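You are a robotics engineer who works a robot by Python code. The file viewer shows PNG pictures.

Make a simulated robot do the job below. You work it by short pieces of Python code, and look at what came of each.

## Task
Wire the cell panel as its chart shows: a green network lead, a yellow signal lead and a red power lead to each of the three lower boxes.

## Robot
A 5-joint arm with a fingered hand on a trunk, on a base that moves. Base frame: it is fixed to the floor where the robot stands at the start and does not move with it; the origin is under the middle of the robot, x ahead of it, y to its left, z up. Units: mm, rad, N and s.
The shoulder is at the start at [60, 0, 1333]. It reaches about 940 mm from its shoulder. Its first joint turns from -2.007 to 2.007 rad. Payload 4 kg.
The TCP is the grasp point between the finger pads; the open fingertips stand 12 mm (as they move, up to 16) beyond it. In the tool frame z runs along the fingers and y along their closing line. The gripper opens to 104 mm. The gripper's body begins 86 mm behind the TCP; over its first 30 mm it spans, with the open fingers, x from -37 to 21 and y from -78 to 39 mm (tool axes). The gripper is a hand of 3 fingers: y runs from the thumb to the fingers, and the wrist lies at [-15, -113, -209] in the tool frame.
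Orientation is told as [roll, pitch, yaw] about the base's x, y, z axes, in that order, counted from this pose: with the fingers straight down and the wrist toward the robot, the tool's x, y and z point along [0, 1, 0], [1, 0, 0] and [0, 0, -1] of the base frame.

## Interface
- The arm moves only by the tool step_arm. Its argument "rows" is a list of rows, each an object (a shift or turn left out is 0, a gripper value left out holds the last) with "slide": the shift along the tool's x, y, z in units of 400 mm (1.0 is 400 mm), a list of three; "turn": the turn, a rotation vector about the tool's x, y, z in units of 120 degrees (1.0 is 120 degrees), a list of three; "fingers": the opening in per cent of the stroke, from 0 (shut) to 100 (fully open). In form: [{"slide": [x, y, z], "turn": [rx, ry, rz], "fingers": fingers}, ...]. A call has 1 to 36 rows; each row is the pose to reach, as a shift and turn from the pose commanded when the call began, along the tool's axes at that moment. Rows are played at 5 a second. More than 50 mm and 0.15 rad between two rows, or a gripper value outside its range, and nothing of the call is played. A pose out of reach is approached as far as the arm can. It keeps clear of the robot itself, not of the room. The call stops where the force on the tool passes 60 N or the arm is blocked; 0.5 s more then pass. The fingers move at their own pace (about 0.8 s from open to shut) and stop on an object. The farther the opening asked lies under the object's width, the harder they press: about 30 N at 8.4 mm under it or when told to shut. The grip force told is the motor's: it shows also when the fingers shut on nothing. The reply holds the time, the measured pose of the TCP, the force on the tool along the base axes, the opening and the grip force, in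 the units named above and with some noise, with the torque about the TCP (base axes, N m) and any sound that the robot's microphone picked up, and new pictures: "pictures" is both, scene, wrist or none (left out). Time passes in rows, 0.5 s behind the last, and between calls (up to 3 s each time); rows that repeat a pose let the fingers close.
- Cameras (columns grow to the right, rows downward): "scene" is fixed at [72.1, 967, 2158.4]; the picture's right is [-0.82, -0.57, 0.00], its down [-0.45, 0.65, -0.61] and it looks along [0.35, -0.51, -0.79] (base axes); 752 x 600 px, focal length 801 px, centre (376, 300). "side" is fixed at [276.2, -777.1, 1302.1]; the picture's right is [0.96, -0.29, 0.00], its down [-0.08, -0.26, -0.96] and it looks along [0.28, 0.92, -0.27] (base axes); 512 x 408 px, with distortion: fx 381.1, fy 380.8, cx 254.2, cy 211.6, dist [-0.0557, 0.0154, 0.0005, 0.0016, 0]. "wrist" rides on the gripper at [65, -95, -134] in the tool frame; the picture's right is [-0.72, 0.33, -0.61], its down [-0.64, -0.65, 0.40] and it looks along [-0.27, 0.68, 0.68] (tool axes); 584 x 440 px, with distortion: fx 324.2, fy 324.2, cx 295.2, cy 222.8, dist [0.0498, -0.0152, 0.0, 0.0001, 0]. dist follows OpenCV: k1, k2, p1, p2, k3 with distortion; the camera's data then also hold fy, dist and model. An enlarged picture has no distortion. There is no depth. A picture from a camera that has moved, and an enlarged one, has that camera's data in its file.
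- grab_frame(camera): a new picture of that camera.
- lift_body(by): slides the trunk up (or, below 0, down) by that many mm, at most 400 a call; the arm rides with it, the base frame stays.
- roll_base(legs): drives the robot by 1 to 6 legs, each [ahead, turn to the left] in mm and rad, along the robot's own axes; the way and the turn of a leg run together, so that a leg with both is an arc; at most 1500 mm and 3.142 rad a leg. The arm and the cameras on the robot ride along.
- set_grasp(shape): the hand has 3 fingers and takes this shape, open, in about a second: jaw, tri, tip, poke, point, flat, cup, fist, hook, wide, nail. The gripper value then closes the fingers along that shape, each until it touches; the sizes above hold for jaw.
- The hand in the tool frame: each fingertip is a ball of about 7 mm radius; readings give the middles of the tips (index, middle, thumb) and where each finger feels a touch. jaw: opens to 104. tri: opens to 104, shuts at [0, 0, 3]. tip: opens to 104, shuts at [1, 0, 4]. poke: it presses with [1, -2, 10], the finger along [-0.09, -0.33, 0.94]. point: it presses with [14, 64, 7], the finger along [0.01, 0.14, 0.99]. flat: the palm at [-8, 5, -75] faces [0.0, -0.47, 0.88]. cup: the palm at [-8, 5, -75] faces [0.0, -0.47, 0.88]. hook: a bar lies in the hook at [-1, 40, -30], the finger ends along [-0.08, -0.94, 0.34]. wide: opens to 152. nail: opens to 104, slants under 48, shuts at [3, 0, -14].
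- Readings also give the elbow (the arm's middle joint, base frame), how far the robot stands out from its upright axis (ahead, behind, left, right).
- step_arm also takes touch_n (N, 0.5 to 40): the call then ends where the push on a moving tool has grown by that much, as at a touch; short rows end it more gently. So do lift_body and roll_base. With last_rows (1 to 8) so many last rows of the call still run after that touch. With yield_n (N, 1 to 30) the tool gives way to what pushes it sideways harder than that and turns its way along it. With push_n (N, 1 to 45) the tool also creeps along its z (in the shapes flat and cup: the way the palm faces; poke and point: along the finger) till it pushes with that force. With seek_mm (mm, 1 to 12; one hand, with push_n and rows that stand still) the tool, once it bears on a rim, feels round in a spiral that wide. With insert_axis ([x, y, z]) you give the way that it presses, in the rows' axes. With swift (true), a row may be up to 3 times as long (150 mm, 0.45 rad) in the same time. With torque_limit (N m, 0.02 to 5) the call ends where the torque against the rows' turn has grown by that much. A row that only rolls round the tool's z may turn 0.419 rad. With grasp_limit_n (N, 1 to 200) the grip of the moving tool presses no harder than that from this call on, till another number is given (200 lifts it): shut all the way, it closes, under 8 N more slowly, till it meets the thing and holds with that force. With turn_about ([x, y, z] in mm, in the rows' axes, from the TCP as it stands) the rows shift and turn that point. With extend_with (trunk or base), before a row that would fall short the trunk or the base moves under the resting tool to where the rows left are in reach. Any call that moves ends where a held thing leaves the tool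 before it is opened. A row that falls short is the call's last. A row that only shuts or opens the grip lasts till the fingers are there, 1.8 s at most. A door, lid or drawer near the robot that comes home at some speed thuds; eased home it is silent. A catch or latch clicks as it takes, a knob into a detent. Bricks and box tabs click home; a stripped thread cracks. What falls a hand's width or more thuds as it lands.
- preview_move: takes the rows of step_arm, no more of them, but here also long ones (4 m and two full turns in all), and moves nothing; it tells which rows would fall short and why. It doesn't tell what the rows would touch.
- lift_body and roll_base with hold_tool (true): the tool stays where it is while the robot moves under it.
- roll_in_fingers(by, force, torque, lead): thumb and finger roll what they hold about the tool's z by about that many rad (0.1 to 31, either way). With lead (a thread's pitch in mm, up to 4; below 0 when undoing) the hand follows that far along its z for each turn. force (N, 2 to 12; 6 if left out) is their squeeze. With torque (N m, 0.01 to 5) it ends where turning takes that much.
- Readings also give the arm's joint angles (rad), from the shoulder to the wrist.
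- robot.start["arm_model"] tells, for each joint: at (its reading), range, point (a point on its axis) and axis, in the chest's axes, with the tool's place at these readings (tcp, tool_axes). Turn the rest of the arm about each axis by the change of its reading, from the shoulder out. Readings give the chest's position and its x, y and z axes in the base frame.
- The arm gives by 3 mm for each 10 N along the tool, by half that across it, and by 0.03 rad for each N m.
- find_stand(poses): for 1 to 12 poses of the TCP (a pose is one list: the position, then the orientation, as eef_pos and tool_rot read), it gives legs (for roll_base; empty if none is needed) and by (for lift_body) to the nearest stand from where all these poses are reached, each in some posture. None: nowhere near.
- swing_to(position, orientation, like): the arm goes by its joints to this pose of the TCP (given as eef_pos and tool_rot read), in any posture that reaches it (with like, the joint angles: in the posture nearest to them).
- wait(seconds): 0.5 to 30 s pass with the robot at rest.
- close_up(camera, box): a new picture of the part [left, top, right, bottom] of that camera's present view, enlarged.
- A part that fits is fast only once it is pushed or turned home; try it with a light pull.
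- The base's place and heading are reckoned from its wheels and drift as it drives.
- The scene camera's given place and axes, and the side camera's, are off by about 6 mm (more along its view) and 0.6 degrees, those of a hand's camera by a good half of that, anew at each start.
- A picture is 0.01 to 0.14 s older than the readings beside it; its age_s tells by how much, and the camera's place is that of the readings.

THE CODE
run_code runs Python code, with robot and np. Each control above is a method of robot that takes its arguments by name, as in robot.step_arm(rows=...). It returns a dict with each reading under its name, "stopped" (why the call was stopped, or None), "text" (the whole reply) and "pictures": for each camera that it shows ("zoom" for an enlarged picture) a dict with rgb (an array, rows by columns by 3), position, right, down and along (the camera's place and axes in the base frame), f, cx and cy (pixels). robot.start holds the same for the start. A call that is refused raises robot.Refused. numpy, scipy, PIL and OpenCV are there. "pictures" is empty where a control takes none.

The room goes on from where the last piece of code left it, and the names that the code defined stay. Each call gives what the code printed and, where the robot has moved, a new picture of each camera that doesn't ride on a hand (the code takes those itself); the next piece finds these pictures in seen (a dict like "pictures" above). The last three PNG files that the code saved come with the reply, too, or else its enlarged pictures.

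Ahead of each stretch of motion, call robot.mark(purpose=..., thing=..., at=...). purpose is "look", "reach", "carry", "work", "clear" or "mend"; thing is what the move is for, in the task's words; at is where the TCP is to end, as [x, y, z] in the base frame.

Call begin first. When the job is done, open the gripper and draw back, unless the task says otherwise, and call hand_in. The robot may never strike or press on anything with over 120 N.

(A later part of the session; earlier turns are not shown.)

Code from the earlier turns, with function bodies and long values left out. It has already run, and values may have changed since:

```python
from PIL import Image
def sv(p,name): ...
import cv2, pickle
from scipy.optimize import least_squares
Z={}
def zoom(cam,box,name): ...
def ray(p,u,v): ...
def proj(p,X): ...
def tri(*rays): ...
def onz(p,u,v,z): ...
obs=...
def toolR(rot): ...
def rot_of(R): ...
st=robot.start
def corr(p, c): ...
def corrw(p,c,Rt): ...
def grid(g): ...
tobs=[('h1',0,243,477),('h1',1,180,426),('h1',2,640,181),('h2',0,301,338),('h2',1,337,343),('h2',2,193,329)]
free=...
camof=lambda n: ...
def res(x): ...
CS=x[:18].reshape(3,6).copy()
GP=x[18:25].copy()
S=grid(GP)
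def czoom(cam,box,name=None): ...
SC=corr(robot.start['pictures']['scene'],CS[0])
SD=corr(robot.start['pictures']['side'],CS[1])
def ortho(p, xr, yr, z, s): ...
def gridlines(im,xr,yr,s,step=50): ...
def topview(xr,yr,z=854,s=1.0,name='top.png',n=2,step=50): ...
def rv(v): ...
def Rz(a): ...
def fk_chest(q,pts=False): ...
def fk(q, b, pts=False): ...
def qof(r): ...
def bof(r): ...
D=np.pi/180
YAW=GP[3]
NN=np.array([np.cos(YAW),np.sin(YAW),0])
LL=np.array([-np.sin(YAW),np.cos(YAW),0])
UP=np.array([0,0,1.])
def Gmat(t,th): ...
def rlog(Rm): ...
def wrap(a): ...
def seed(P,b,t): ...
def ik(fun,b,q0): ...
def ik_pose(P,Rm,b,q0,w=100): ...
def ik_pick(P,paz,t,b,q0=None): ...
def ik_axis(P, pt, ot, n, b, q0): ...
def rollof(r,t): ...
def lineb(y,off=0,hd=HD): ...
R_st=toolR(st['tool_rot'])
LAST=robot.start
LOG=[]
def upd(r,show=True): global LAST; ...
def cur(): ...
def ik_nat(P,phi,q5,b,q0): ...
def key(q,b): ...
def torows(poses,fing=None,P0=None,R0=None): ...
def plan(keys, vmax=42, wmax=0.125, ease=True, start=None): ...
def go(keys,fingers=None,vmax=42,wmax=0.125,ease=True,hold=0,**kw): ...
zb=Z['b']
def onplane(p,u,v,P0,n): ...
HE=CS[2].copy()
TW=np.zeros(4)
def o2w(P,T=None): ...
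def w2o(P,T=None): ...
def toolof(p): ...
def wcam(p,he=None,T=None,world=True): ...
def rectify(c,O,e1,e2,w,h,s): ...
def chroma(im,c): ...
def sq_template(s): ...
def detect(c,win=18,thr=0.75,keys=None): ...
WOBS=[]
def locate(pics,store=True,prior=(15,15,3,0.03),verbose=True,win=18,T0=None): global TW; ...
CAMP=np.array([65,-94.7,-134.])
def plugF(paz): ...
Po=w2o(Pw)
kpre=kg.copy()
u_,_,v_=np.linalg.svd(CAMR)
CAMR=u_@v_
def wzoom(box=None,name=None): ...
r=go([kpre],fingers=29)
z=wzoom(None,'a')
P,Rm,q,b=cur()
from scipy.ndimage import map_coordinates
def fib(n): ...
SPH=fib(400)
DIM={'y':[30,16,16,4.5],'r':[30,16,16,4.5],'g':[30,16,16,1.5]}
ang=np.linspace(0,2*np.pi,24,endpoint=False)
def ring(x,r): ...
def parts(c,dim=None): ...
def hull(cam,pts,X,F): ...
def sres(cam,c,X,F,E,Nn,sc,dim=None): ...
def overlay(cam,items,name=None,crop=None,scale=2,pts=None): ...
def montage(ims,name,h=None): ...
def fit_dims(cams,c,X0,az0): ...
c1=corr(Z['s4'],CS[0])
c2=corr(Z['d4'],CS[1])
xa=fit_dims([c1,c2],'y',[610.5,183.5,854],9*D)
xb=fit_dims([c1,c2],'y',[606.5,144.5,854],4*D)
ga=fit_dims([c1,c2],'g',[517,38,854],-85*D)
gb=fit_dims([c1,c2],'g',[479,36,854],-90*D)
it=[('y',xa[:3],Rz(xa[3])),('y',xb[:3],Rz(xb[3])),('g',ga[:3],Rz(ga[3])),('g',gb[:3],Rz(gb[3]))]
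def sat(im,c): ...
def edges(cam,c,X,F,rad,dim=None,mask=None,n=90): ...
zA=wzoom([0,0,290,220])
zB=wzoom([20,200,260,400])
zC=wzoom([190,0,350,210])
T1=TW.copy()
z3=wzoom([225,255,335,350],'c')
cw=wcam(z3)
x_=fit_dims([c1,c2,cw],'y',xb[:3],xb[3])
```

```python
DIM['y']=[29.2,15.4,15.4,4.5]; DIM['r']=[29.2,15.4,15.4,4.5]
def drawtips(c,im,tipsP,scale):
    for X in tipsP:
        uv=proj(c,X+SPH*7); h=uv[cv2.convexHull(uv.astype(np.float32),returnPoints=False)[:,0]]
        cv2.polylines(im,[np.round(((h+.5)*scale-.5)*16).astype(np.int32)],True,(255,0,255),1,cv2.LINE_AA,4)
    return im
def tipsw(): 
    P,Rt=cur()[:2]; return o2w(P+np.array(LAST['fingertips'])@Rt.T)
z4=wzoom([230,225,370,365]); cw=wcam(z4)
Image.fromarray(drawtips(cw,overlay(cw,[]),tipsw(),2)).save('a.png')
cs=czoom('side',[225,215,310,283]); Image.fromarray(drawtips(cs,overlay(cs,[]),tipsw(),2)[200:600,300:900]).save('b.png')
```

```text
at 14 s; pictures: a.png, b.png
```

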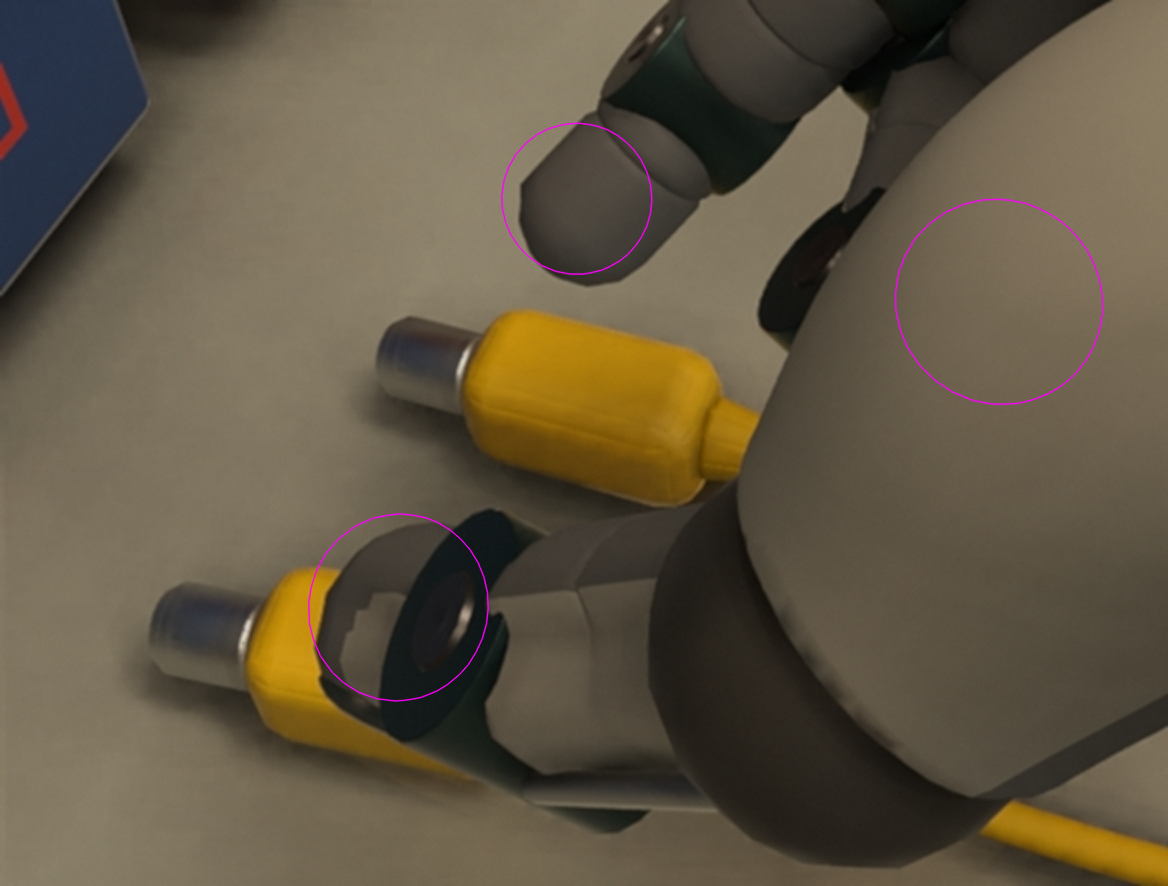

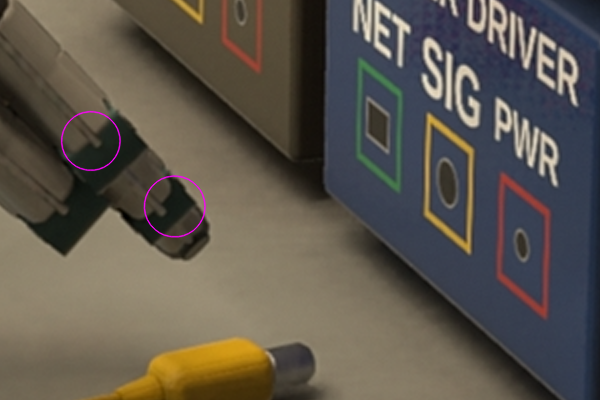

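```python
print(tipsw(), proj(cs,tipsw()), cs['rgb'].shape, LAST['fingertips'])
Image.fromarray(drawtips(cs,overlay(cs,[]),tipsw(),2)).save('b.png')
```

```text
[[592.325 159.623 911.45 ]
 [546.019 179.39  939.445]
 [585.737 203.734 912.368]] [[236.858 202.725]
 [128.307 141.573]
 [194.927 169.983]] (410, 512, 3) [[0.1, 22.2, 4.0], [-8.4, -3.8, -46.7], [0.4, -22.4, 3.1]]
at 14 s; pictures: b.png
```

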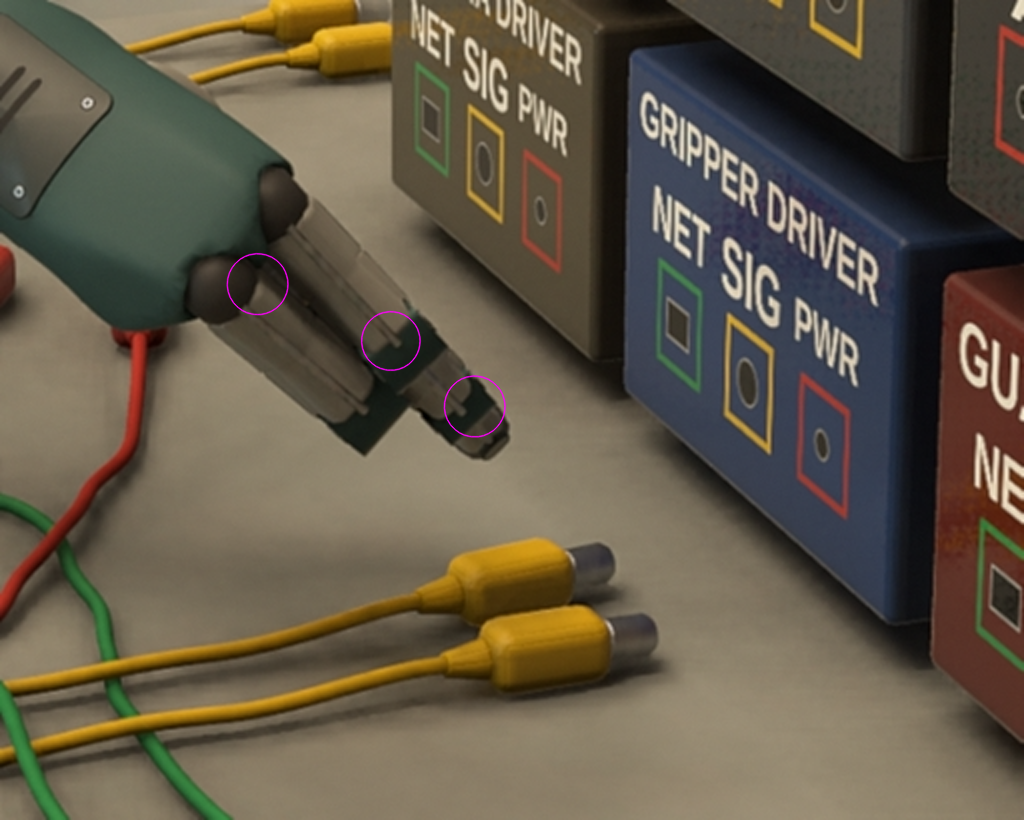

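```python
def strip(p): return {a:v for a,v in p.items() if a not in('rgb','_s','_s2')}
def raw(p,i):  # undo the stored correction of a fixed camera
    q=strip(p); o=robot.start['pictures']['scene' if i==0 else 'side']
    for k in('position','right','down','along'): q[k]=o[k]
    return q
POSES={}  # id: (stand,P,R)
POSES[0]=(0,np.array(st['eef_pos']),R_st)
r1=LOG[2]; POSES[1]=(1,np.array(r1['eef_pos']),toolR(r1['tool_rot']))
POSES[2]=(1,)+cur()[:2]
def intr(p): return {k:p[k] for k in('f','cx','cy','fy','dist') if k in p}
WO=[(0,intr(WOBS[0][1]),WOBS[0][2]),(1,intr(WOBS[1][1]),WOBS[1][2])]+[(2,intr(w[1]),w[2]) for w in WOBS[2:]]
FO=[] # fixed camera fingertip sightings: cam index, intr, pose id, tip in tool, uv, sigma
for n,i,u,v in tobs: FO.append((0 if n=='h1' else 1,intr(Z[n]),0,np.array(st['fingertips'][i]),(u,v),6 if n=='h1' else 2.5))
for i,uv in((0,(385,346)),(2,(194,345)),(1,(272,265))): FO.append((1,intr(zb),1,np.array(r1['fingertips'][i]),uv,2.5))
FO.append((1,intr(cs),2,np.array(LAST['fingertips'][0]),(240.3,214.5),1.5))
WT=[(intr(z4),np.array(LAST['fingertips'][0]),(296.7,105.2),3),(intr(z4),np.array(LAST['fingertips'][2]),(204.7,306.2),4)]
SO=[(0 if n[0]=='s' else 1,intr(Z[n]),k,(u,v)) for k,o in obs.items() for n,u,v in o]
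# plug points shared by fixed cameras
def mkcam(i,it,c):
    o=robot.start['pictures']['scene' if i==0 else 'side']; q=dict(it)
    for k in('position','right','down','along'): q[k]=o[k]
    return corr(q,c)
def mkw(it,P,Rt,he):
    q=dict(it); Cm=Rt@rv(he[3:])@CAMR; q['position']=P+Rt@(CAMP+he[:3]); q['right'],q['down'],q['along']=Cm.T; return q
FP=[[(0 if n[0]=='s' else 1,intr(Z[n]),(u,v)) for n,u,v in o] for o in free.values()]
def BA(verbose=True):
    ids=sorted(POSES); stands=sorted({v[0] for v in POSES.values()}-{0}); nF=len(FP)
    def unpack(x):
        cs=x[:18].reshape(3,6); g=x[18:25]; o=25
        Ts={0:np.zeros(4)}
        for s_ in stands: Ts[s_]=np.array([x[o],x[o+1],0,x[o+2]]); o+=3
        dp={}
        for i in ids: dp[i]=x[o:o+6]; o+=6
        return cs,g,Ts,dp,x[o:].reshape(-1,3)
    def f(x,split=False):
        cs,g,Ts,dp,F=unpack(x); G=grid(g); PW={}
        for i in ids:
            s_,P,Rt=POSES[i]; PW[i]=(o2w(P,Ts[s_])+dp[i][:3],rv(dp[i][3:])@Rz(Ts[s_][3])@Rt)
        out={}
        out['fix']=np.concatenate([(proj(mkcam(i,it,cs[i]),G[k])[0]-uv)/.5 for i,it,k,uv in SO])
        out['wr']=np.concatenate([((proj(mkw(it,*PW[i],cs[2]),np.array([G[k] for k in dd]))-np.array(list(dd.values())))/max(.35,.2*it['f']/324)).ravel() for i,it,dd in WO])
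        out['tips']=np.concatenate([(proj(mkcam(c,it,cs[c]),PW[i][0]+PW[i][1]@t)[0]-uv)/sg for c,it,i,t,uv,sg in FO])
        out['wt']=np.concatenate([(proj(mkw(it,np.zeros(3),np.eye(3),cs[2]),t)[0]-uv)/sg for it,t,uv,sg in WT])
        out['free']=np.concatenate([(proj(mkcam(c,it,cs[c]),F[j])[0]-uv)/3 for j,o in enumerate(FP) for c,it,uv in o])
        out['cam']=np.concatenate([np.r_[cs[i,:3]/(7*s),cs[i,3:]/(.0105*s)] for i,s in enumerate((1,1,.6))])
        out['pose']=np.concatenate([np.r_[dp[i][:3]/.9,dp[i][3:]/.002] for i in ids])
        return out if split else np.concatenate(list(out.values()))
    x0=np.r_[CS[:2].ravel(),HE,GP,np.concatenate([STT.get(s_,TW)[[0,1,3]] for s_ in stands]),np.zeros(6*len(ids)),np.array([tri(*[ray(mkcam(c,it,CS[c]),*uv) for c,it,uv in o])[0] for o in FP]).ravel()]
    s=least_squares(f,x0,x_scale='jac',loss='soft_l1',f_scale=2); cs,g,Ts,dp,F=unpack(s.x)
    sd=np.sqrt(np.diag(np.linalg.inv(s.jac.T@s.jac)))
    if verbose:
        print(np.c_[cs[:,:3],cs[:,3:]*1000]); print('HE sd',sd[12:15],sd[15:18]*1000,'\ngrid',g,'sd',sd[18:25]); print(Ts)
        for i in ids: print(i,dp[i][:3],dp[i][3:]*1000)
        for k,v in f(s.x,True).items(): print(k,np.sqrt(np.mean(v**2)).round(2),v.round(1) if k in('tips','wt') else '')
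        print(F)
    return cs,g,Ts,dp
STT={}
out=BA()
```

```text
[[ 4.302 -8.4   -0.974 -9.629 -7.024  2.22 ]
 [ 5.989  4.234 -2.054  0.188  0.888 -0.253]
 [ 2.899 -4.232 -2.151 -0.309  6.56   1.781]]
HE sd [0.547 0.586 0.62 ] [1.804 1.369 2.273] 
grid [676.236 205.063 893.73    0.047  43.02  180.043 113.032] sd [1.601 1.659 0.92  0.003 0.104 0.408 0.267]
{0: array([0., 0., 0., 0.]), 1: array([ 1.992, -5.644,  0.   , -0.016])}
0 [-0.16   0.052  0.277] [-0.145  0.515 -0.482]
1 [-0.34  -0.039 -0.25 ] [0.105 0.473 0.764]
2 [0.34  0.039 0.023] [-0.547 -0.289 -1.322]
fix 0.59 
wr 0.17 
tips 0.57 [-0.8 -0.4  0.1 -0.3  0.4 -0.4  0.5  1.  -0.9  0.6 -0.2 -0.1 -0.2  0.2  0.1  0.6  1.  -0.  -1.  -0.6]
wt 0.63 [-0.6 -0.2  1.1 -0.3]
free 0.3 
cam 0.64 
pose 0.28 
[[633.85  190.26  857.324]
 [629.751 148.692 856.761]
 [584.144 180.243 858.346]
 [578.74  145.084 858.643]]
at 14 s; pictures: none, as the robot has not moved
```

```python
def adopt(out):
    global CS,HE,GP,S,YAW,NN,LL,SC,SD,TW
    cs,g,Ts,dp=out; CS=cs.copy(); HE=cs[2].copy(); GP=g.copy(); S=grid(GP); STT.update(Ts)
    YAW=GP[3]; NN=np.array([np.cos(YAW),np.sin(YAW),0]); LL=np.array([-np.sin(YAW),np.cos(YAW),0])
    SC=corr(robot.start['pictures']['scene'],CS[0]); SD=corr(robot.start['pictures']['side'],CS[1])
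adopt(out); TW=STT[1].copy()
locate([zA,zB,zC],prior=(15,15,3,.03))
c1=corr(Z['s4'],CS[0]); c2=corr(Z['d4'],CS[1]); cw=wcam(z3)
def fit_flat(cams,c,X0,az0,freez=False,rads=(4,2,1.2),verbose=True,masks=None):
    x=np.r_[X0,az0]; masks=masks or [None]*len(cams)
    for rad in rads:
        ed=[edges(cm,c,x[:3],Rz(x[3]),rad,mask=m) for cm,m in zip(cams,masks)]
        s=least_squares(lambda x:np.concatenate([sres(cm,c,x[:3],Rz(x[3]),*e) for cm,e in zip(cams,ed)]+[[(x[2]-X0[2])*(.02 if freez else 10)],(x[:2]-X0[:2])*.01,[(x[3]-az0)*.1]]),x,loss='cauchy',f_scale=.15*rad,x_scale=[1,1,1,.05]); x=s.x
    if verbose: print(c,x[:3],'az',round(x[3]/D,1),'med',np.median(abs(s.fun)).round(2),'rms',np.sqrt(np.mean(s.fun**2)).round(2),[len(e[0]) for e in ed])
    return x
for cams in([c1,c2],[c1,c2,cw],[cw,c2]): xb=fit_flat(cams,'y',np.array([603.5,146.5,857.5]),5*D,True)
for cams in([c1,c2],[c1,c2,cw]): xa=fit_flat(cams,'y',np.array([608,185.5,857.5]),9*D,True)
ga=fit_dims([c1,c2],'g',[515,40,857],-85*D); gb=fit_dims([c1,c2],'g',[477,38,857],-90*D)
overlay(cw,[('y',xb[:3],Rz(xb[3])),('y',xa[:3],Rz(xa[3]))],'a',scale=1.5);
```

```text
locate: shift [ 0.412  0.119  0.093 -0.001] sockets [['B', 'C', 'X', 'Y', 'rN', 'rS'], ['gN', 'gS', 'gP'], ['X', 'Y', 'rN', 'rS', 'rP']] rms 0.38 T [ 2.091 -4.94   0.093 -0.017]
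y [603.578 146.567 858.335] az 4.9 med 0.04 rms 0.14 [65, 40]
y [603.331 146.565 858.333] az 5.0 med 0.04 rms 0.16 [65, 40, 64]
y [603.22  146.571 858.325] az 4.9 med 0.04 rms 0.11 [64, 39]
y [608.348 185.516 858.138] az 10.4 med 0.07 rms 0.14 [64, 37]
y [608.154 185.504 858.11 ] az 10.9 med 0.07 rms 0.16 [65, 38, 33]
g [515.854  41.465 857.178] -83.1749315633054 [29.104 15.321 17.851  3.426] rms 0.3156292203740729 [46, 38]
g [477.108  38.973 858.091] -91.85846352775523 [28.997 15.131 15.41   1.44 ] rms 0.2887719806693667 [52, 42]
at 14 s; pictures: a.png
```

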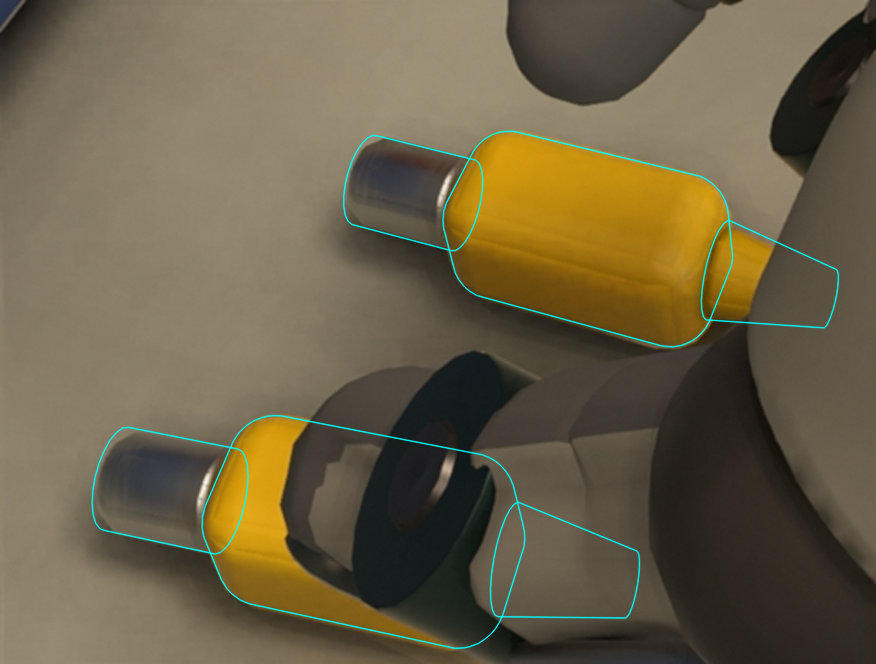

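```python
DIM['g']=[29.1,15.3,15.4,1.4]; ZP=858.2; ZT=850.5
TIPC=np.array([0.4,0,3.6])
def grasp_key(xw,t,back=2.0,dz=0.5,b=None,T=None):
    T=TW if T is None else T; b=cur()[3] if b is None else b
    paz=xw[3]-T[3]; C=w2o(xw[:3],T)-back*plugF(paz)+[0,0,dz]; Pt=C.copy(); q=None
    for i in range(3):
        q,e,th=ik_pick(Pt,paz,t,b,q); Pt=C-fk(q,b)[1]@TIPC
    return key(q,b),th,e,q
def up(k,d):
    k=np.array(k,float); k[:3]+=d; return k
kg,th,e,qg=grasp_key(xa,'B'); print(kg,th/D,e)
r=go([up(kg,[-2,0,16]),kg],fingers=22,vmax=20)
print(r['fingertips'],tipsw())
z4=wzoom([230,225,370,365]); cw=wcam(z4)
Image.fromarray(drawtips(cw,overlay(cw,[('y',xa[:3],Rz(xa[3]))],scale=1.5),tipsw(),1.5)).save('a.png')
cs=czoom('side',[225,230,310,298],'b')
```

```text
[597.997 199.921 860.837   2.185   1.011] 43.8528263923582 3.410605131648481e-13
t 15.3 stop None P [598.4, 198.7, 862.1] rot [0.774, -0.002, -1.37] F [0.1, -0.7, 4.8] M [0.0, -0.01, -0.02] w 24.9 gf 5.4
    ['touch: [[-5.2, 17.4, 11.1], -, [-3.1, -20.9, 11.7]]', "joints allow a turn about the tool's z of: [0.0, 0.0]"]
[[0.3, 17.9, 4.8], [-8.4, -3.8, -46.7], [1.2, -18.9, 3.4]] [[610.616 166.421 859.006]
 [565.134 180.114 889.71 ]
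 [603.572 202.546 860.562]]
at 15 s; pictures: scene, side, a.png, b.png
```

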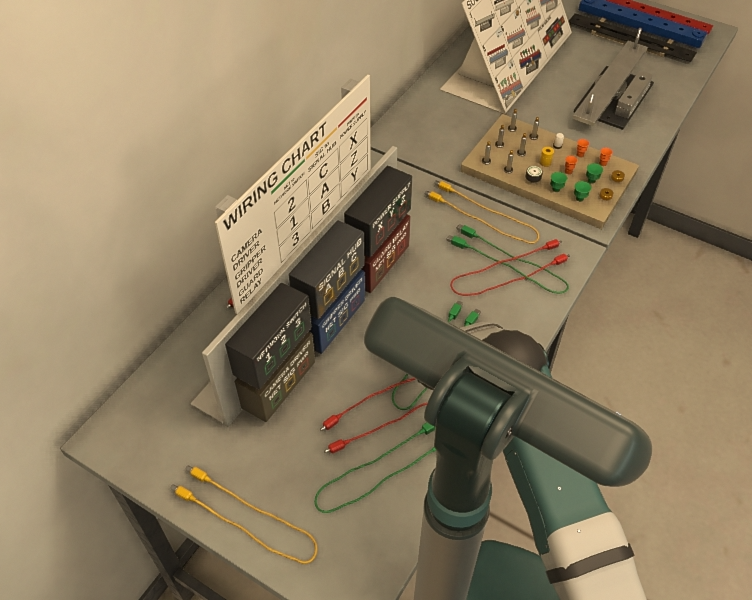

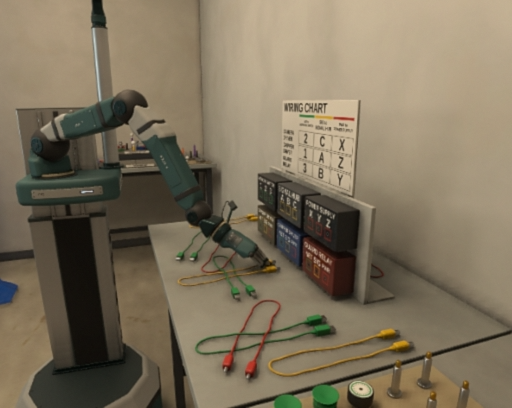

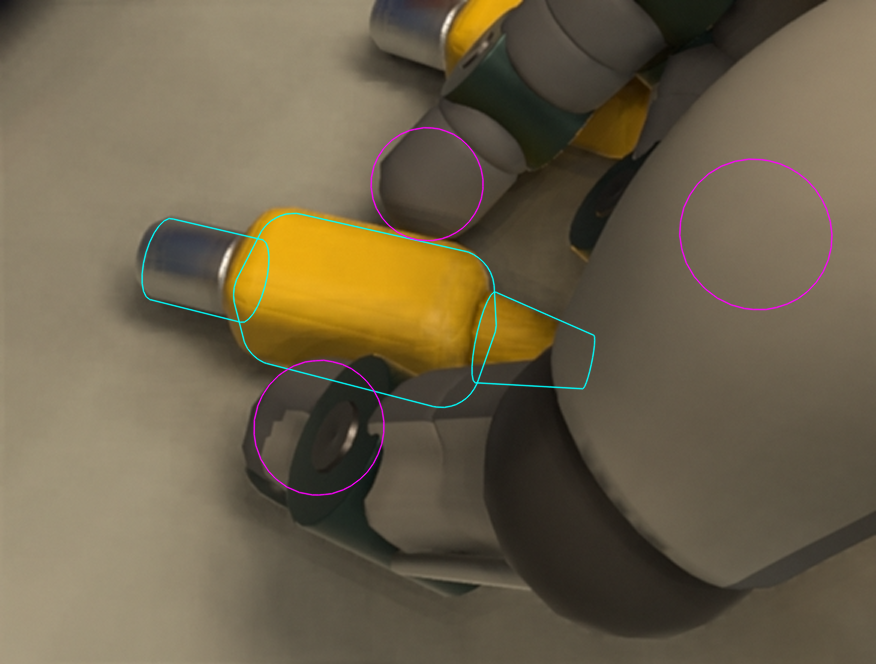

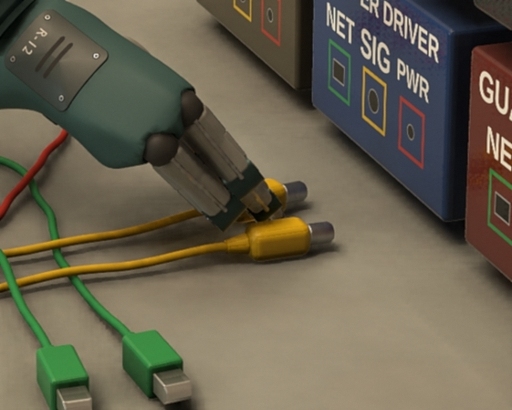

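```python
def rel(dlist,fing=None,**kw):
    # shifts in odom axes from the commanded pose, orientation kept feasible
    P0,R0,q0,b=cur(); q0,_=ik_pose(P0,R0,b,q0); k0=key(q0,b); Rb=fk(q0,b)[1]; poses=[]
    for d in dlist:
        q,e=ik_nat(P0+d,k0[3],k0[4],b,q0); poses.append((P0+d,fk(q,b)[1]@Rb.T@R0))
    return upd(robot.step_arm(rows=torows(poses,fing),**kw))
r=rel([np.array([0,0,2.])]*3,[22,0,0])
print(r['fingertips'],tipsw())
z4=wzoom([230,225,370,365]); cw=wcam(z4)
Image.fromarray(drawtips(cw,overlay(cw,[('y',xa[:3],Rz(xa[3]))],scale=1.5),tipsw(),1.5)).save('a.png')
cs=czoom('side',[225,230,310,298],'b')
```

```text
t 17.0 stop None P [596.0, 201.4, 862.2] rot [0.774, -0.001, -1.368] F [-0.5, 0.9, -0.7] M [0.0, -0.01, 0.01] w 19.3 gf 13.9
    ['mean force: [0.11, 0.1, -0.06]', 'touch: [[0.8, 7.6, 1.9], -, [1.3, -8.4, 1.7]]', "joints allow a turn about the tool's z of: [0.0, 0.0]"]
[[1.6, 12.9, 1.8], [-8.5, -2.9, -58.2], [1.4, -13.6, 2.0]] [[606.227 173.881 862.137]
 [554.987 180.378 897.968]
 [601.336 199.926 861.827]]
at 17 s; pictures: scene, side, a.png, b.png
```

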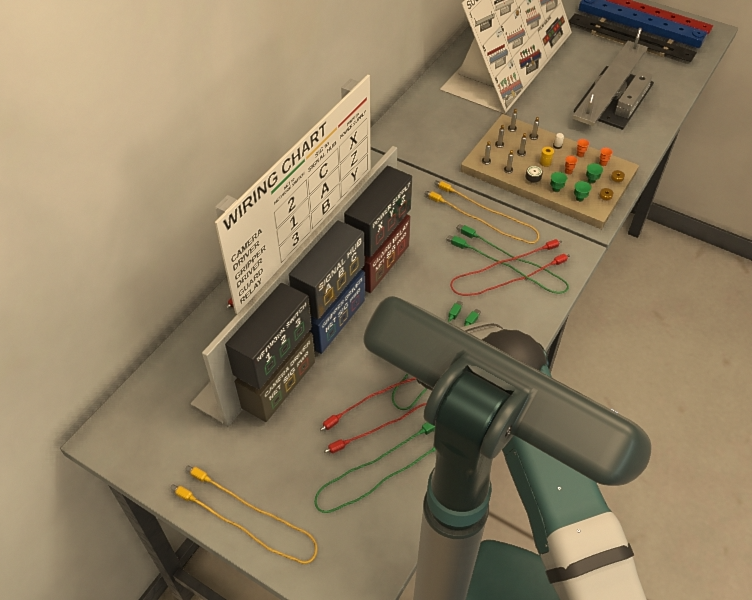

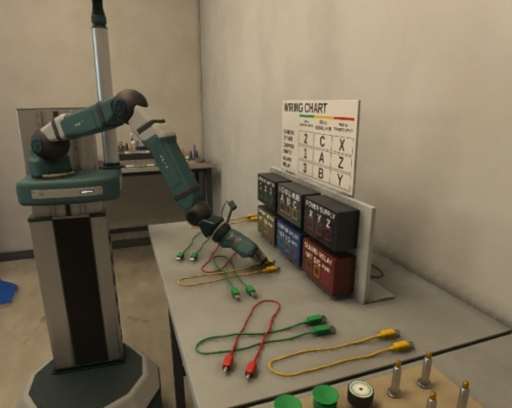

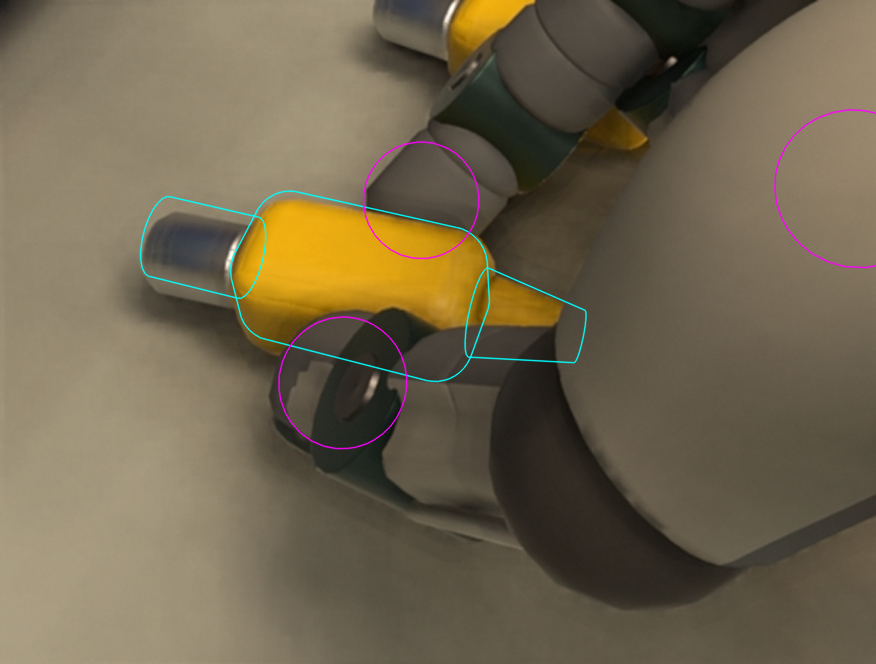

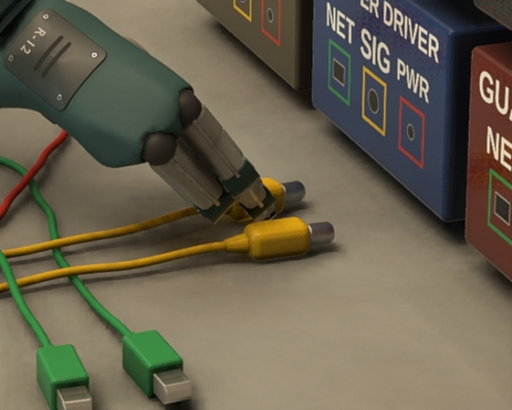

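```python
def toolw():
    P,Rt=cur()[:2]; return o2w(P),Rz(TW[3])@Rt
def handmask(cam,X):
    # parts of the hand that lie in front of the plug
    Pw,Rw=toolw(); ti,tm,tt=np.array(LAST['fingertips']); m=np.zeros(cam['rgb'].shape[:2],np.float32)
    chains=[[(tt,8.5),(tt+[0,-6,-17],11.5),(tt+[0,-16,-45],13),(np.array([0,-40,-85.]),22)],
            [(ti,8.5),(ti+[1,12,-11],10.5),(ti+[4,22,-34],11),(np.array([10,38,-80.]),12)],
            [(np.array([-12,35,-32.]),12),(np.array([-10,4,-35.]),12)],[(np.array([-12,35,-32.]),12),(np.array([-14,36,-80.]),12)]]
    dX=np.linalg.norm(X-cam['position'])
    for ch in chains:
        for (a,ra),(b_,rb) in zip(ch[:-1],ch[1:]):
            for t in np.linspace(0,1,8):
                C=Pw+Rw@(a+(b_-a)*t); rr=ra+(rb-ra)*t
                if np.linalg.norm(C-cam['position'])>dX: continue
                uv=proj(cam,C)[0]; cv2.circle(m,(int(uv[0]),int(uv[1])),int(rr*cam['f']/((C-cam['position'])@cam['along'])),1,-1)
    return m
def fit_hand(cams,c,Xt,Ft,rads=(3,1.8,1.0),sig=(3,.7,3,5,4,8),show='a',shift=None):
    # Xt,Ft: plug centre and axes in the tool frame. Fixed cameras get a free image shift of about 1 mm.
    Pw,Rw=toolw(); x=np.zeros(6+2*len(cams)); sig=np.array(sig,float)*[1,1,1,D,D,D]
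    X0=Xt.copy()
    if 'touch' in LAST and LAST['touch'][0] is not None and LAST['touch'][2] is not None:
        ft=LAST['fingertips']; X0[1]=(ft[0][1]+ft[2][1])/2
    def pose(x): return X0+x[:3],Ft@rv([x[3],x[5],x[4]])
    def wp(x,i):
        X,F=pose(x); X=Pw+Rw@X
        return X+cams[i]['right']*x[6+2*i]+cams[i]['down']*x[7+2*i],Rw@F
    ssig=np.repeat([.05 if np.linalg.norm(cm['position']-Pw)<300 else 1.0 for cm in cams],2)
    masks=[handmask(cm,Pw+Rw@Xt) for cm in cams]
    for rad in rads:
        ed=[edges(cm,c,*wp(x,i),rad,mask=masks[i]) for i,cm in enumerate(cams)]
        def f(x):
            r=np.concatenate([sres(cm,c,*wp(x,i),*ed[i]) for i,cm in enumerate(cams)]); fs=.15*rad
            r=np.sign(r)*fs*np.sqrt(np.log1p((r/fs)**2))
            return np.r_[r/.35,x[:6]/sig,x[6:]/ssig]
        s=least_squares(f,x,x_scale=np.r_[1,1,1,.05,.05,.05,np.ones(2*len(cams))]); x=s.x
    sd=np.sqrt(np.diag(np.linalg.inv(s.jac.T@s.jac)))
    X,F=pose(x); print('in hand',X.round(2),'d roll,yaw,pitch',(x[3:6]/D).round(1),'sd',sd[:3].round(2),(sd[3:6]/D).round(1),'shift',x[6:].round(1),'n',[len(e[0]) for e in ed],'p_tool',F[:,0])
    if show: montage([overlay(cm,[(c,)+wp(x,i)],crop=int(30*ed[i][2]),scale=2 if ed[i][2]>4 else 4,pts=ed[i][0]) for i,cm in enumerate(cams)],show,h=520)
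    return X,F
def around(cam,X,half):
    # enlarged picture about a world point
    if cam=='wrist':
        c=wcam(wzoom()); sz=(584,440)
    else:
        c=SC if cam=='scene' else SD; sz=(752,600) if cam=='scene' else (512,408)
    uv=proj(c,X)[0]; hh=max(half*c['f']/((X-c['position'])@c['along']),sz[1]/12); hw=hh*sz[0]/sz[1]
    u=np.clip(uv[0],hw,sz[0]-hw); v=np.clip(uv[1],hh,sz[1]-hh); box=np.clip([u-hw,v-hh,u+hw,v+hh],0,[sz[0],sz[1]]*2)
    return wcam(wzoom(box)) if cam=='wrist' else czoom(cam,box)
print(LAST['touch'])
Pw,Rw=toolw(); Xt=Rw.T@(xa[:3]-Pw); Ft=Rw.T@Rz(xa[3]); print(Xt,Ft[:,0])
Xt,Ft=fit_hand([around('wrist',xa[:3],32),around('side',xa[:3],32)],'y',Xt,Ft)
```

```text
[[0.8, 7.6, 1.9], None, [1.3, -8.4, 1.7]]
[1.681 1.828 7.494] [ 0.715 -0.004  0.699]
in hand [1.33 0.59 6.27] d roll,yaw,pitch [ 0.8  3.1 -1.9] sd [0.26 0.42 0.56] [3.3 1.2 1.4] shift [ 0.  -0.   0.7  0.7] n [38, 9] p_tool [ 0.738 -0.058  0.673]
at 17 s; pictures: a.png
```

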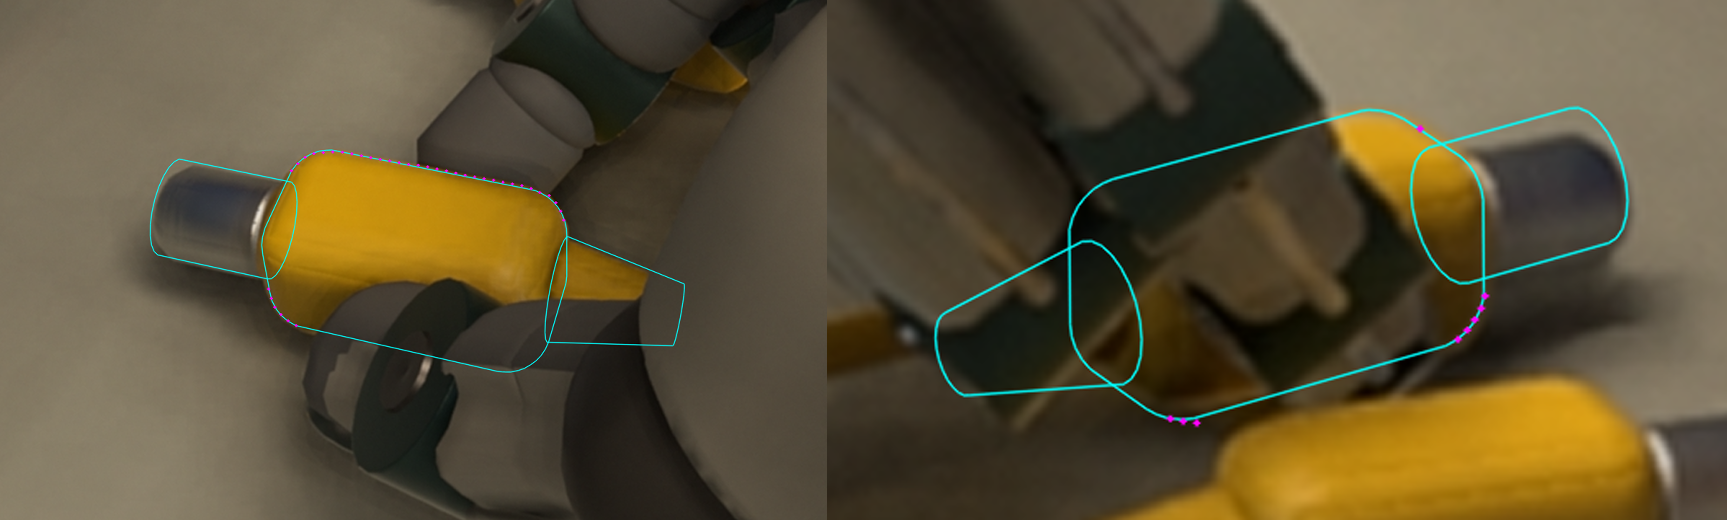

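```python
TIPL=11.8
def parts(c,dim=None):
    L,W,H,r=DIM[c] if dim is None else dim
    body=SPH*r+np.sign(SPH)*(np.array([L,W,H])/2-r)
    boot=np.r_[ring(-L/2,4.8),ring(-L/2-10,2.8)]
    if c=='g': tip=np.array([[x,y,z] for x in(L/2,L/2+TIPL) for y in(-5.6,5.6) for z in(-4,4)])
    else:
        rr,ch={'y':(5,1.2),'r':(2.6,1.0)}[c]; tip=np.r_[ring(L/2,rr),ring(L/2+TIPL-ch*1.3,rr),ring(L/2+TIPL,rr-ch)]
    return body,boot,tip
def tipedges(cam,c,X,F,rad,mask=None,n=44):
    body,boot,tip=parts(c); H=hull(cam,tip,X,F)
    d=np.roll(H,-1,0)-H; l=np.linalg.norm(d,axis=1); cs=np.r_[0,np.cumsum(l)]
    s=(np.arange(n)+.5)/n*cs[-1]; i=np.searchsorted(cs,s)-1; pt=H[i]+d[i]*((s-cs[i])/l[i])[:,None]
    nr=np.stack([d[i,1],-d[i,0]],1)/l[i,None]; nr*=np.sign(((pt-H.mean(0))*nr).sum(1))[:,None]
    sc=cam['f']/((X-cam['position'])@cam['along']); hb=hull(cam,body,X,F).astype(np.float32)
    C=cam.setdefault('_s2',{})
    if 'f' not in C: C['f']=cv2.GaussianBlur(cam['rgb'].astype(np.float32),(0,0),0.7)
    ts=np.arange(-rad*sc-2,rad*sc+2.01,.25); E=[];Nn=[]; hh,ww=cam['rgb'].shape[:2]
    for p0,n0 in zip(pt,nr):
        if cv2.pointPolygonTest(hb,(float(p0[0]),float(p0[1])),True)>-1.5*sc: continue
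        tg=np.array([-n0[1],n0[0]]); xy=p0+ts[:,None]*n0
        if xy.min()<2 or xy[:,0].max()>ww-3 or xy[:,1].max()>hh-3: continue
        if mask is not None and map_coordinates(mask,xy[:,::-1].T,order=0).max()>0: continue
        col=sum(np.stack([map_coordinates(C['f'][...,j],(xy+o*tg)[:,::-1].T,order=1) for j in range(3)],1) for o in(-1,0,1))/3
        g=np.linalg.norm(col[8:]-col[:-8],axis=1); tt=ts[4:-4]; k=(g*np.exp(-.5*(tt/(rad*sc))**2)).argmax()
        while 0<k<len(g)-1 and g[k+1]>g[k]: k+=1
        while 0<k<len(g)-1 and g[k-1]>g[k]: k-=1
        if g[k]<16 or k==0 or k==len(g)-1: continue
        E.append(p0+tt[k]*n0);Nn.append(n0)
    return np.array(E).reshape(-1,2),np.array(Nn).reshape(-1,2),sc
def tres(cam,c,X,F,E,Nn,sc):
    if len(E)==0: return np.zeros(0)
    return ((proj(cam,parts(c)[2]@F.T+X)@Nn.T).max(0)-(E*Nn).sum(1))/sc
def fit_hand(cams,c,Xt,Ft,rads=(3,1.8,1.0,.8),sig=(3,.7,3,5,4,8),show='a',usetip=True):
    Pw,Rw=toolw(); x=np.zeros(6+2*len(cams)); sig=np.array(sig,float)*[1,1,1,D,D,D]
    X0=Xt.copy(); ft=np.array(LAST['fingertips']); mid=(ft[0]+ft[2])/2
    X0=X0+Ft[:,1]*((mid-X0)@Ft[:,1])
    def pose(x): return X0+x[:3],Ft@rv([x[3],x[5],x[4]])
    def wp(x,i):
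        X,F=pose(x); X=Pw+Rw@X
        return X+cams[i]['right']*x[6+2*i]+cams[i]['down']*x[7+2*i],Rw@F
    ssig=np.repeat([.05 if np.linalg.norm(cm['position']-Pw)<300 else 0.8 for cm in cams],2)
    masks=[handmask(cm,Pw+Rw@Xt) for cm in cams]
    for it,rad in enumerate(rads):
        ed=[edges(cm,c,*wp(x,i),rad,mask=masks[i]) for i,cm in enumerate(cams)]
        te=[tipedges(cm,c,*wp(x,i),rad*.8,mask=masks[i]) if (it>0 and usetip) else (np.zeros((0,2)),np.zeros((0,2)),1) for i,cm in enumerate(cams)]
        def f(x):
            r=np.concatenate([sres(cm,c,*wp(x,i),*ed[i]) for i,cm in enumerate(cams)]+[.7*tres(cm,c,*wp(x,i),*te[i]) for i,cm in enumerate(cams)]); fs=.2*rad
            r=np.sign(r)*fs*np.sqrt(np.log1p((r/fs)**2))
            return np.r_[r/.35,x[:6]/sig,x[6:]/ssig]
        s=least_squares(f,x,x_scale=np.r_[1,1,1,.05,.05,.05,np.ones(2*len(cams))]); x=s.x
    sd=np.sqrt(np.diag(np.linalg.inv(s.jac.T@s.jac)))
    X,F=pose(x); print('in hand',X.round(2),'d roll,yaw,pitch',(x[3:6]/D).round(1),'sd',sd[:3].round(2),(sd[3:6]/D).round(1),'shift',x[8:].round(1),'n',[(len(e[0]),len(t[0])) for e,t in zip(ed,te)],'p_tool',F[:,0],'tip',(X+F[:,0]*(14.6+TIPL)).round(1))
    if show: montage([overlay(cm,[(c,)+wp(x,i)],crop=int(30*ed[i][2]),scale=2 if ed[i][2]>4 else 4,pts=np.r_[ed[i][0],te[i][0]]) for i,cm in enumerate(cams)],show,h=440)
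    return X,F
Pw,Rw=toolw(); Xt=Rw.T@(xa[:3]-Pw); Ft=Rw.T@Rz(xa[3])
Xt,Ft=fit_hand([around('wrist',xa[:3],32),around('side',xa[:3],32)],'y',Xt,Ft)
print(Pw+Rw@Xt,Rw@Ft)
```

```text
in hand [1.39 0.92 6.8 ] d roll,yaw,pitch [2.5 2.7 0.4] sd [0.24 0.37 0.54] [2.8 0.6 0.7] shift [1.  0.7] n [(38, 27), (12, 21)] p_tool [ 0.71  -0.051  0.703] tip [20.1 -0.4 25.4]
[607.309 186.275 858.402] [[ 0.972 -0.234  0.017]
 [ 0.234  0.971 -0.041]
 [-0.006  0.044  0.999]]
at 17 s; pictures: a.png
```

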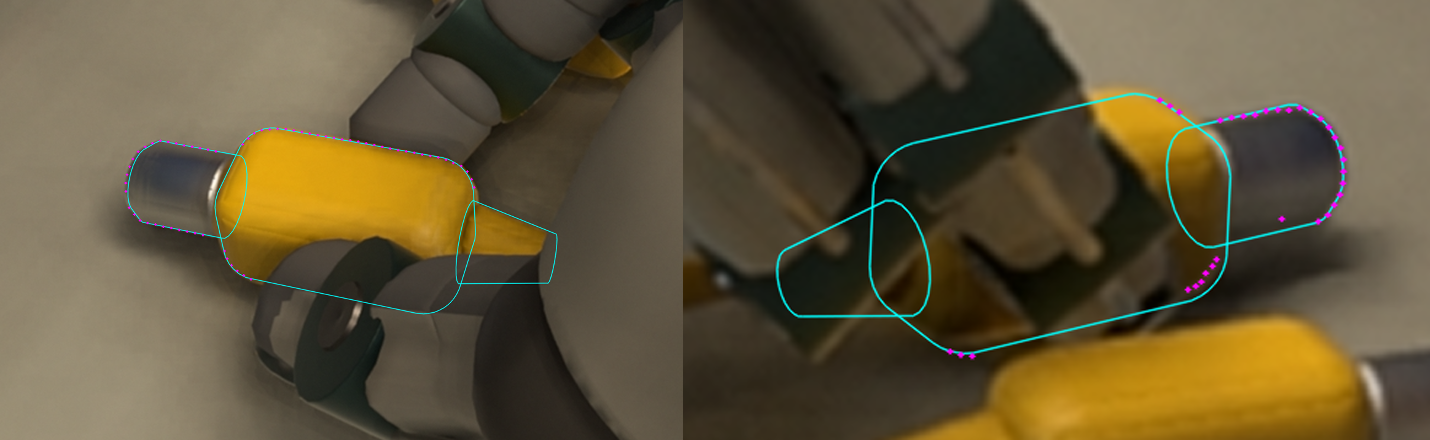

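```python
def ins_key(k,gap,Xt,Ft,q0=None,b=None,T=None,off=(0,0)):
    T=TW if T is None else T; b=cur()[3] if b is None else b; q0=cur()[2] if q0 is None else q0
    n=Rz(-T[3])@NN; Pt=w2o(S[k]-gap*NN+off[0]*LL+off[1]*UP,T); tip=Xt+Ft[:,0]*(14.6+TIPL)
    q,e=ik_axis(Pt,Ft[:,0],tip,n,b,q0); F=Rz(T[3])@fk(q,b)[1]@Ft
    return key(q,b),q,e,np.arctan2(F[2,1],F[:,1]@LL)
def rel_to(k,Xt,Ft):
    Pw,Rw=toolw(); tip=Pw+Rw@(Xt+Ft[:,0]*(14.6+TIPL))-S[k]; F=Rw@Ft; p=F[:,0]
    print(f'tip vs {k}: depth {tip@NN:.1f} left {tip@LL:.1f} up {tip[2]:.1f} | yaw {np.arcsin(p@LL)/D:.1f} pitch up {np.arcsin(p[2])/D:.1f} roll {np.arctan2(F[2,1],F[:,1]@LL)/D:.1f}')
    return np.array([tip@NN,tip@LL,tip[2]])
ki,qi,e,ro=ins_key('gS',10,Xt,Ft); print(ki,qi,e,ro/D)
robot.mark(purpose='carry',thing='yellow signal lead to the gripper driver SIG socket',at=[float(v) for v in ki[:3]])
k0=key(cur()[2],cur()[3])
r=go([up(k0,[2,0,20]),ki],vmax=20,wmax=.08)
print(r['fingertips'])
def look_ins(k,c,Xt,Ft,cams=('wrist','side'),loc=True,**kw):
    Pw,Rw=toolw()
    if loc:
        cw=wcam(wzoom()); uv=proj(cw,S[k])[0]
        pics=[wzoom(np.clip([uv[0]-110,uv[1]-85,uv[0]+110,uv[1]+85],0,[584,440]*2)),wzoom([0,0,360,270]),wzoom([0,170,360,440])]
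        locate(pics,prior=(4,4,2,.004),win=10)
        Pw,Rw=toolw()
    X=Pw+Rw@(Xt+Ft[:,0]*8)
    Xt,Ft=fit_hand([around(cm,X,36) for cm in cams],c,Xt,Ft,**kw)
    rel_to(k,Xt,Ft); return Xt,Ft
Xt,Ft=look_ins('gS','y',Xt,Ft); wzoom(None,'b');
```

```text
[628.388 218.723 897.672   2.419   1.368] [-0.98   1.065  1.376 -0.022  1.368] 1.1368683772161603e-13 22.775927803919217
t 19.2 stop None P [628.8, 218.4, 897.9] rot [0.755, 0.352, -1.56] F [-0.2, -0.9, -0.5] M [-0.02, -0.01, 0.02] w 19.3 gf 13.7
    ['touch: [[1.5, 7.5, 1.7], -, [1.5, -8.2, 2.5]]', "joints allow a turn about the tool's z of: [0.0, 0.0]"]
[[1.6, 12.9, 1.8], [-8.5, -2.9, -58.2], [1.4, -13.6, 2.0]]
locate: shift [ 0.774 -0.267 -0.286  0.001] sockets [['gS', 'gP'], ['B', 'C', 'gP', 'rN', 'rS'], ['gN', 'gS', 'gP']] rms 0.65 T [ 3.137 -5.847 -0.193 -0.016]
in hand [ 2.09 -0.52  4.78] d roll,yaw,pitch [-1.9 -1.7  0.5] sd [0.23 0.35 0.49] [3.2 0.4 0.5] shift [ 0.  -0.1] n [(38, 18), (23, 18)] p_tool [ 0.704 -0.021  0.71 ] tip [20.7 -1.1 23.5]
tip vs gS: depth -9.7 left -0.4 up 1.6 | yaw -1.2 pitch up -1.5 roll 20.8
at 19 s; pictures: scene, side, a.png, b.png
```

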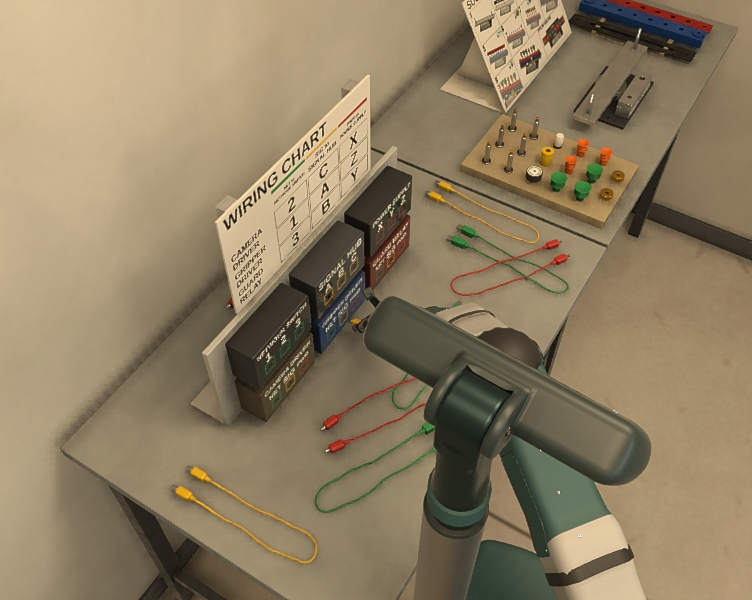

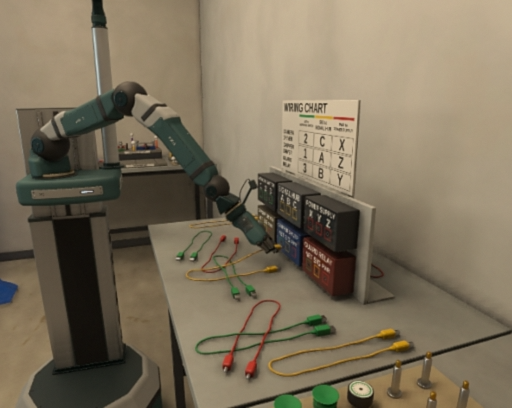

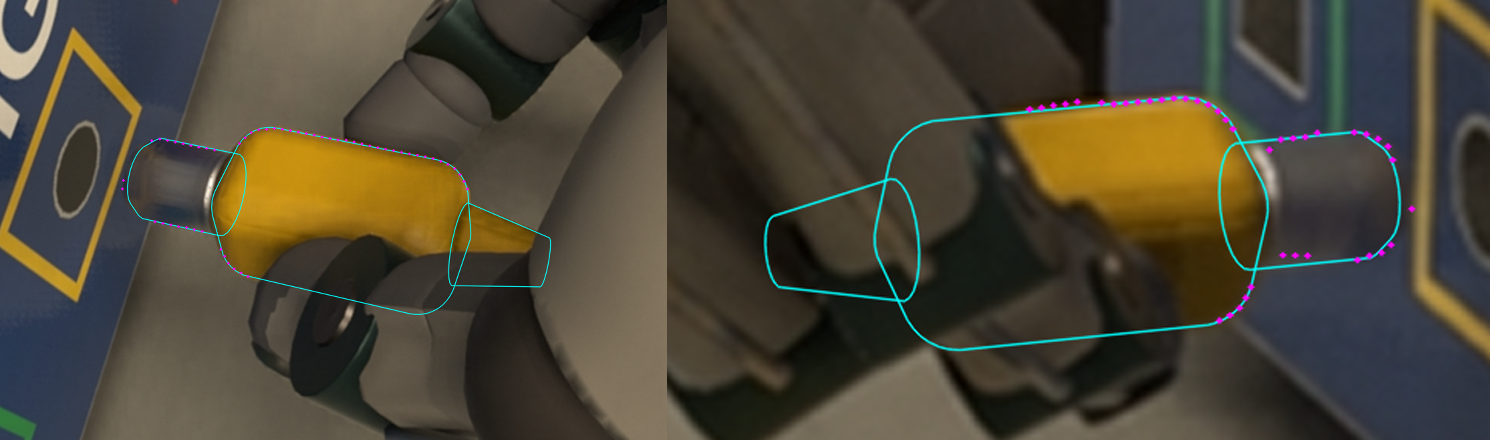

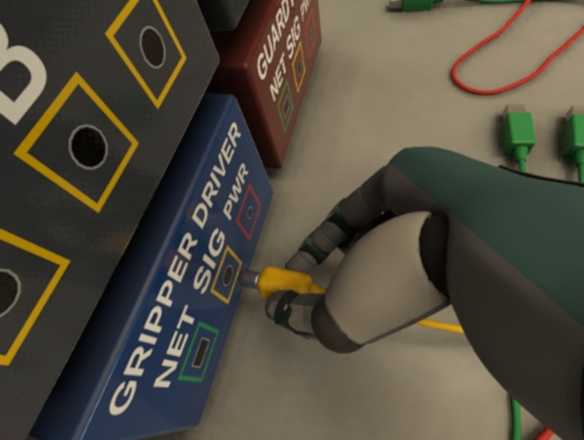

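```python
def ins_rows(k,gaps,Xt,Ft,off=(0,0),fing=None):
    P0,R0,q0,b=cur(); qf,_=ik_pose(P0,R0,b,q0); poses=[]; q=qf
    for g in gaps:
        kk,q,e,ro=ins_key(k,g,Xt,Ft,q,off=off); poses.append(fk(q,b))
    return torows(poses,fing)
robot.mark(purpose='work',thing='push the yellow plug into the gripper driver SIG socket',at=[float(v) for v in ins_key('gS',-12,Xt,Ft)[0][:3]])
r=upd(robot.step_arm(rows=ins_rows('gS',[7,4,2,.5,-1,-2.5,-4,-5.5,-7],Xt,Ft),touch_n=3))
print(r['text'][-300:]); rel_to('gS',Xt,Ft)
Xt2,Ft2=look_ins('gS','y',Xt,Ft,usetip=False)
```

```text
t 21.4 stop stopped in row 8: the force on the tool changed by as much as was asked; the commanded pose now lies on the row's line, as far along as the tool got P [641.3, 217.9, 895.6] rot [0.789, 0.321, -1.532] F [-1.7, -0.8, 0.9] M [0.01, 0.0, 0.03] w 16.0 gf 22.4
    ['touch: [[1.9, 7.7, 3.7], -, [2.0, -8.4, 2.0]]', "joints allow a turn about the tool's z of: [0.0, 0.0]", "stopped in row 8: the force on the tool changed by as much as was asked; the commanded pose now lies on the row's line, as far along as the tool got"]
 286.0, 658.0, 326.0]
chest position: [-8.3, 645.9, 1184.1]
chest axes: [[0.0155, -0.9999, -0.0001], [0.9999, 0.0155, -0.0003], [0.0003, -0.0001, 1.0]]
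stopped in row 8: the force on the tool changed by as much as was asked; the commanded pose now lies on the row's line, as far along as the tool got
tip vs gS: depth 2.8 left -1.2 up 0.2 | yaw -0.3 pitch up 0.3 roll 19.0
locate: shift [-0.706  0.631  0.547  0.003] sockets [['gS', 'gP'], ['B', 'C', 'gP', 'rN'], ['gN', 'gS', 'gP']] rms 0.63 T [ 3.172 -6.941  0.354 -0.013]
in hand [ 2.21 -0.23  5.43] d roll,yaw,pitch [-1.   1.1  1.3] sd [0.24 0.36 0.53] [3.5 0.7 0.6] shift [-0.2 -0.2] n [(37, 0), (22, 0)] p_tool [ 0.687 -0.041  0.726] tip [20.3 -1.3 24.6]
tip vs gS: depth 2.8 left 0.2 up -0.1 | yaw 1.4 pitch up -0.6 roll 18.0
at 21 s; pictures: scene, side, a.png
```

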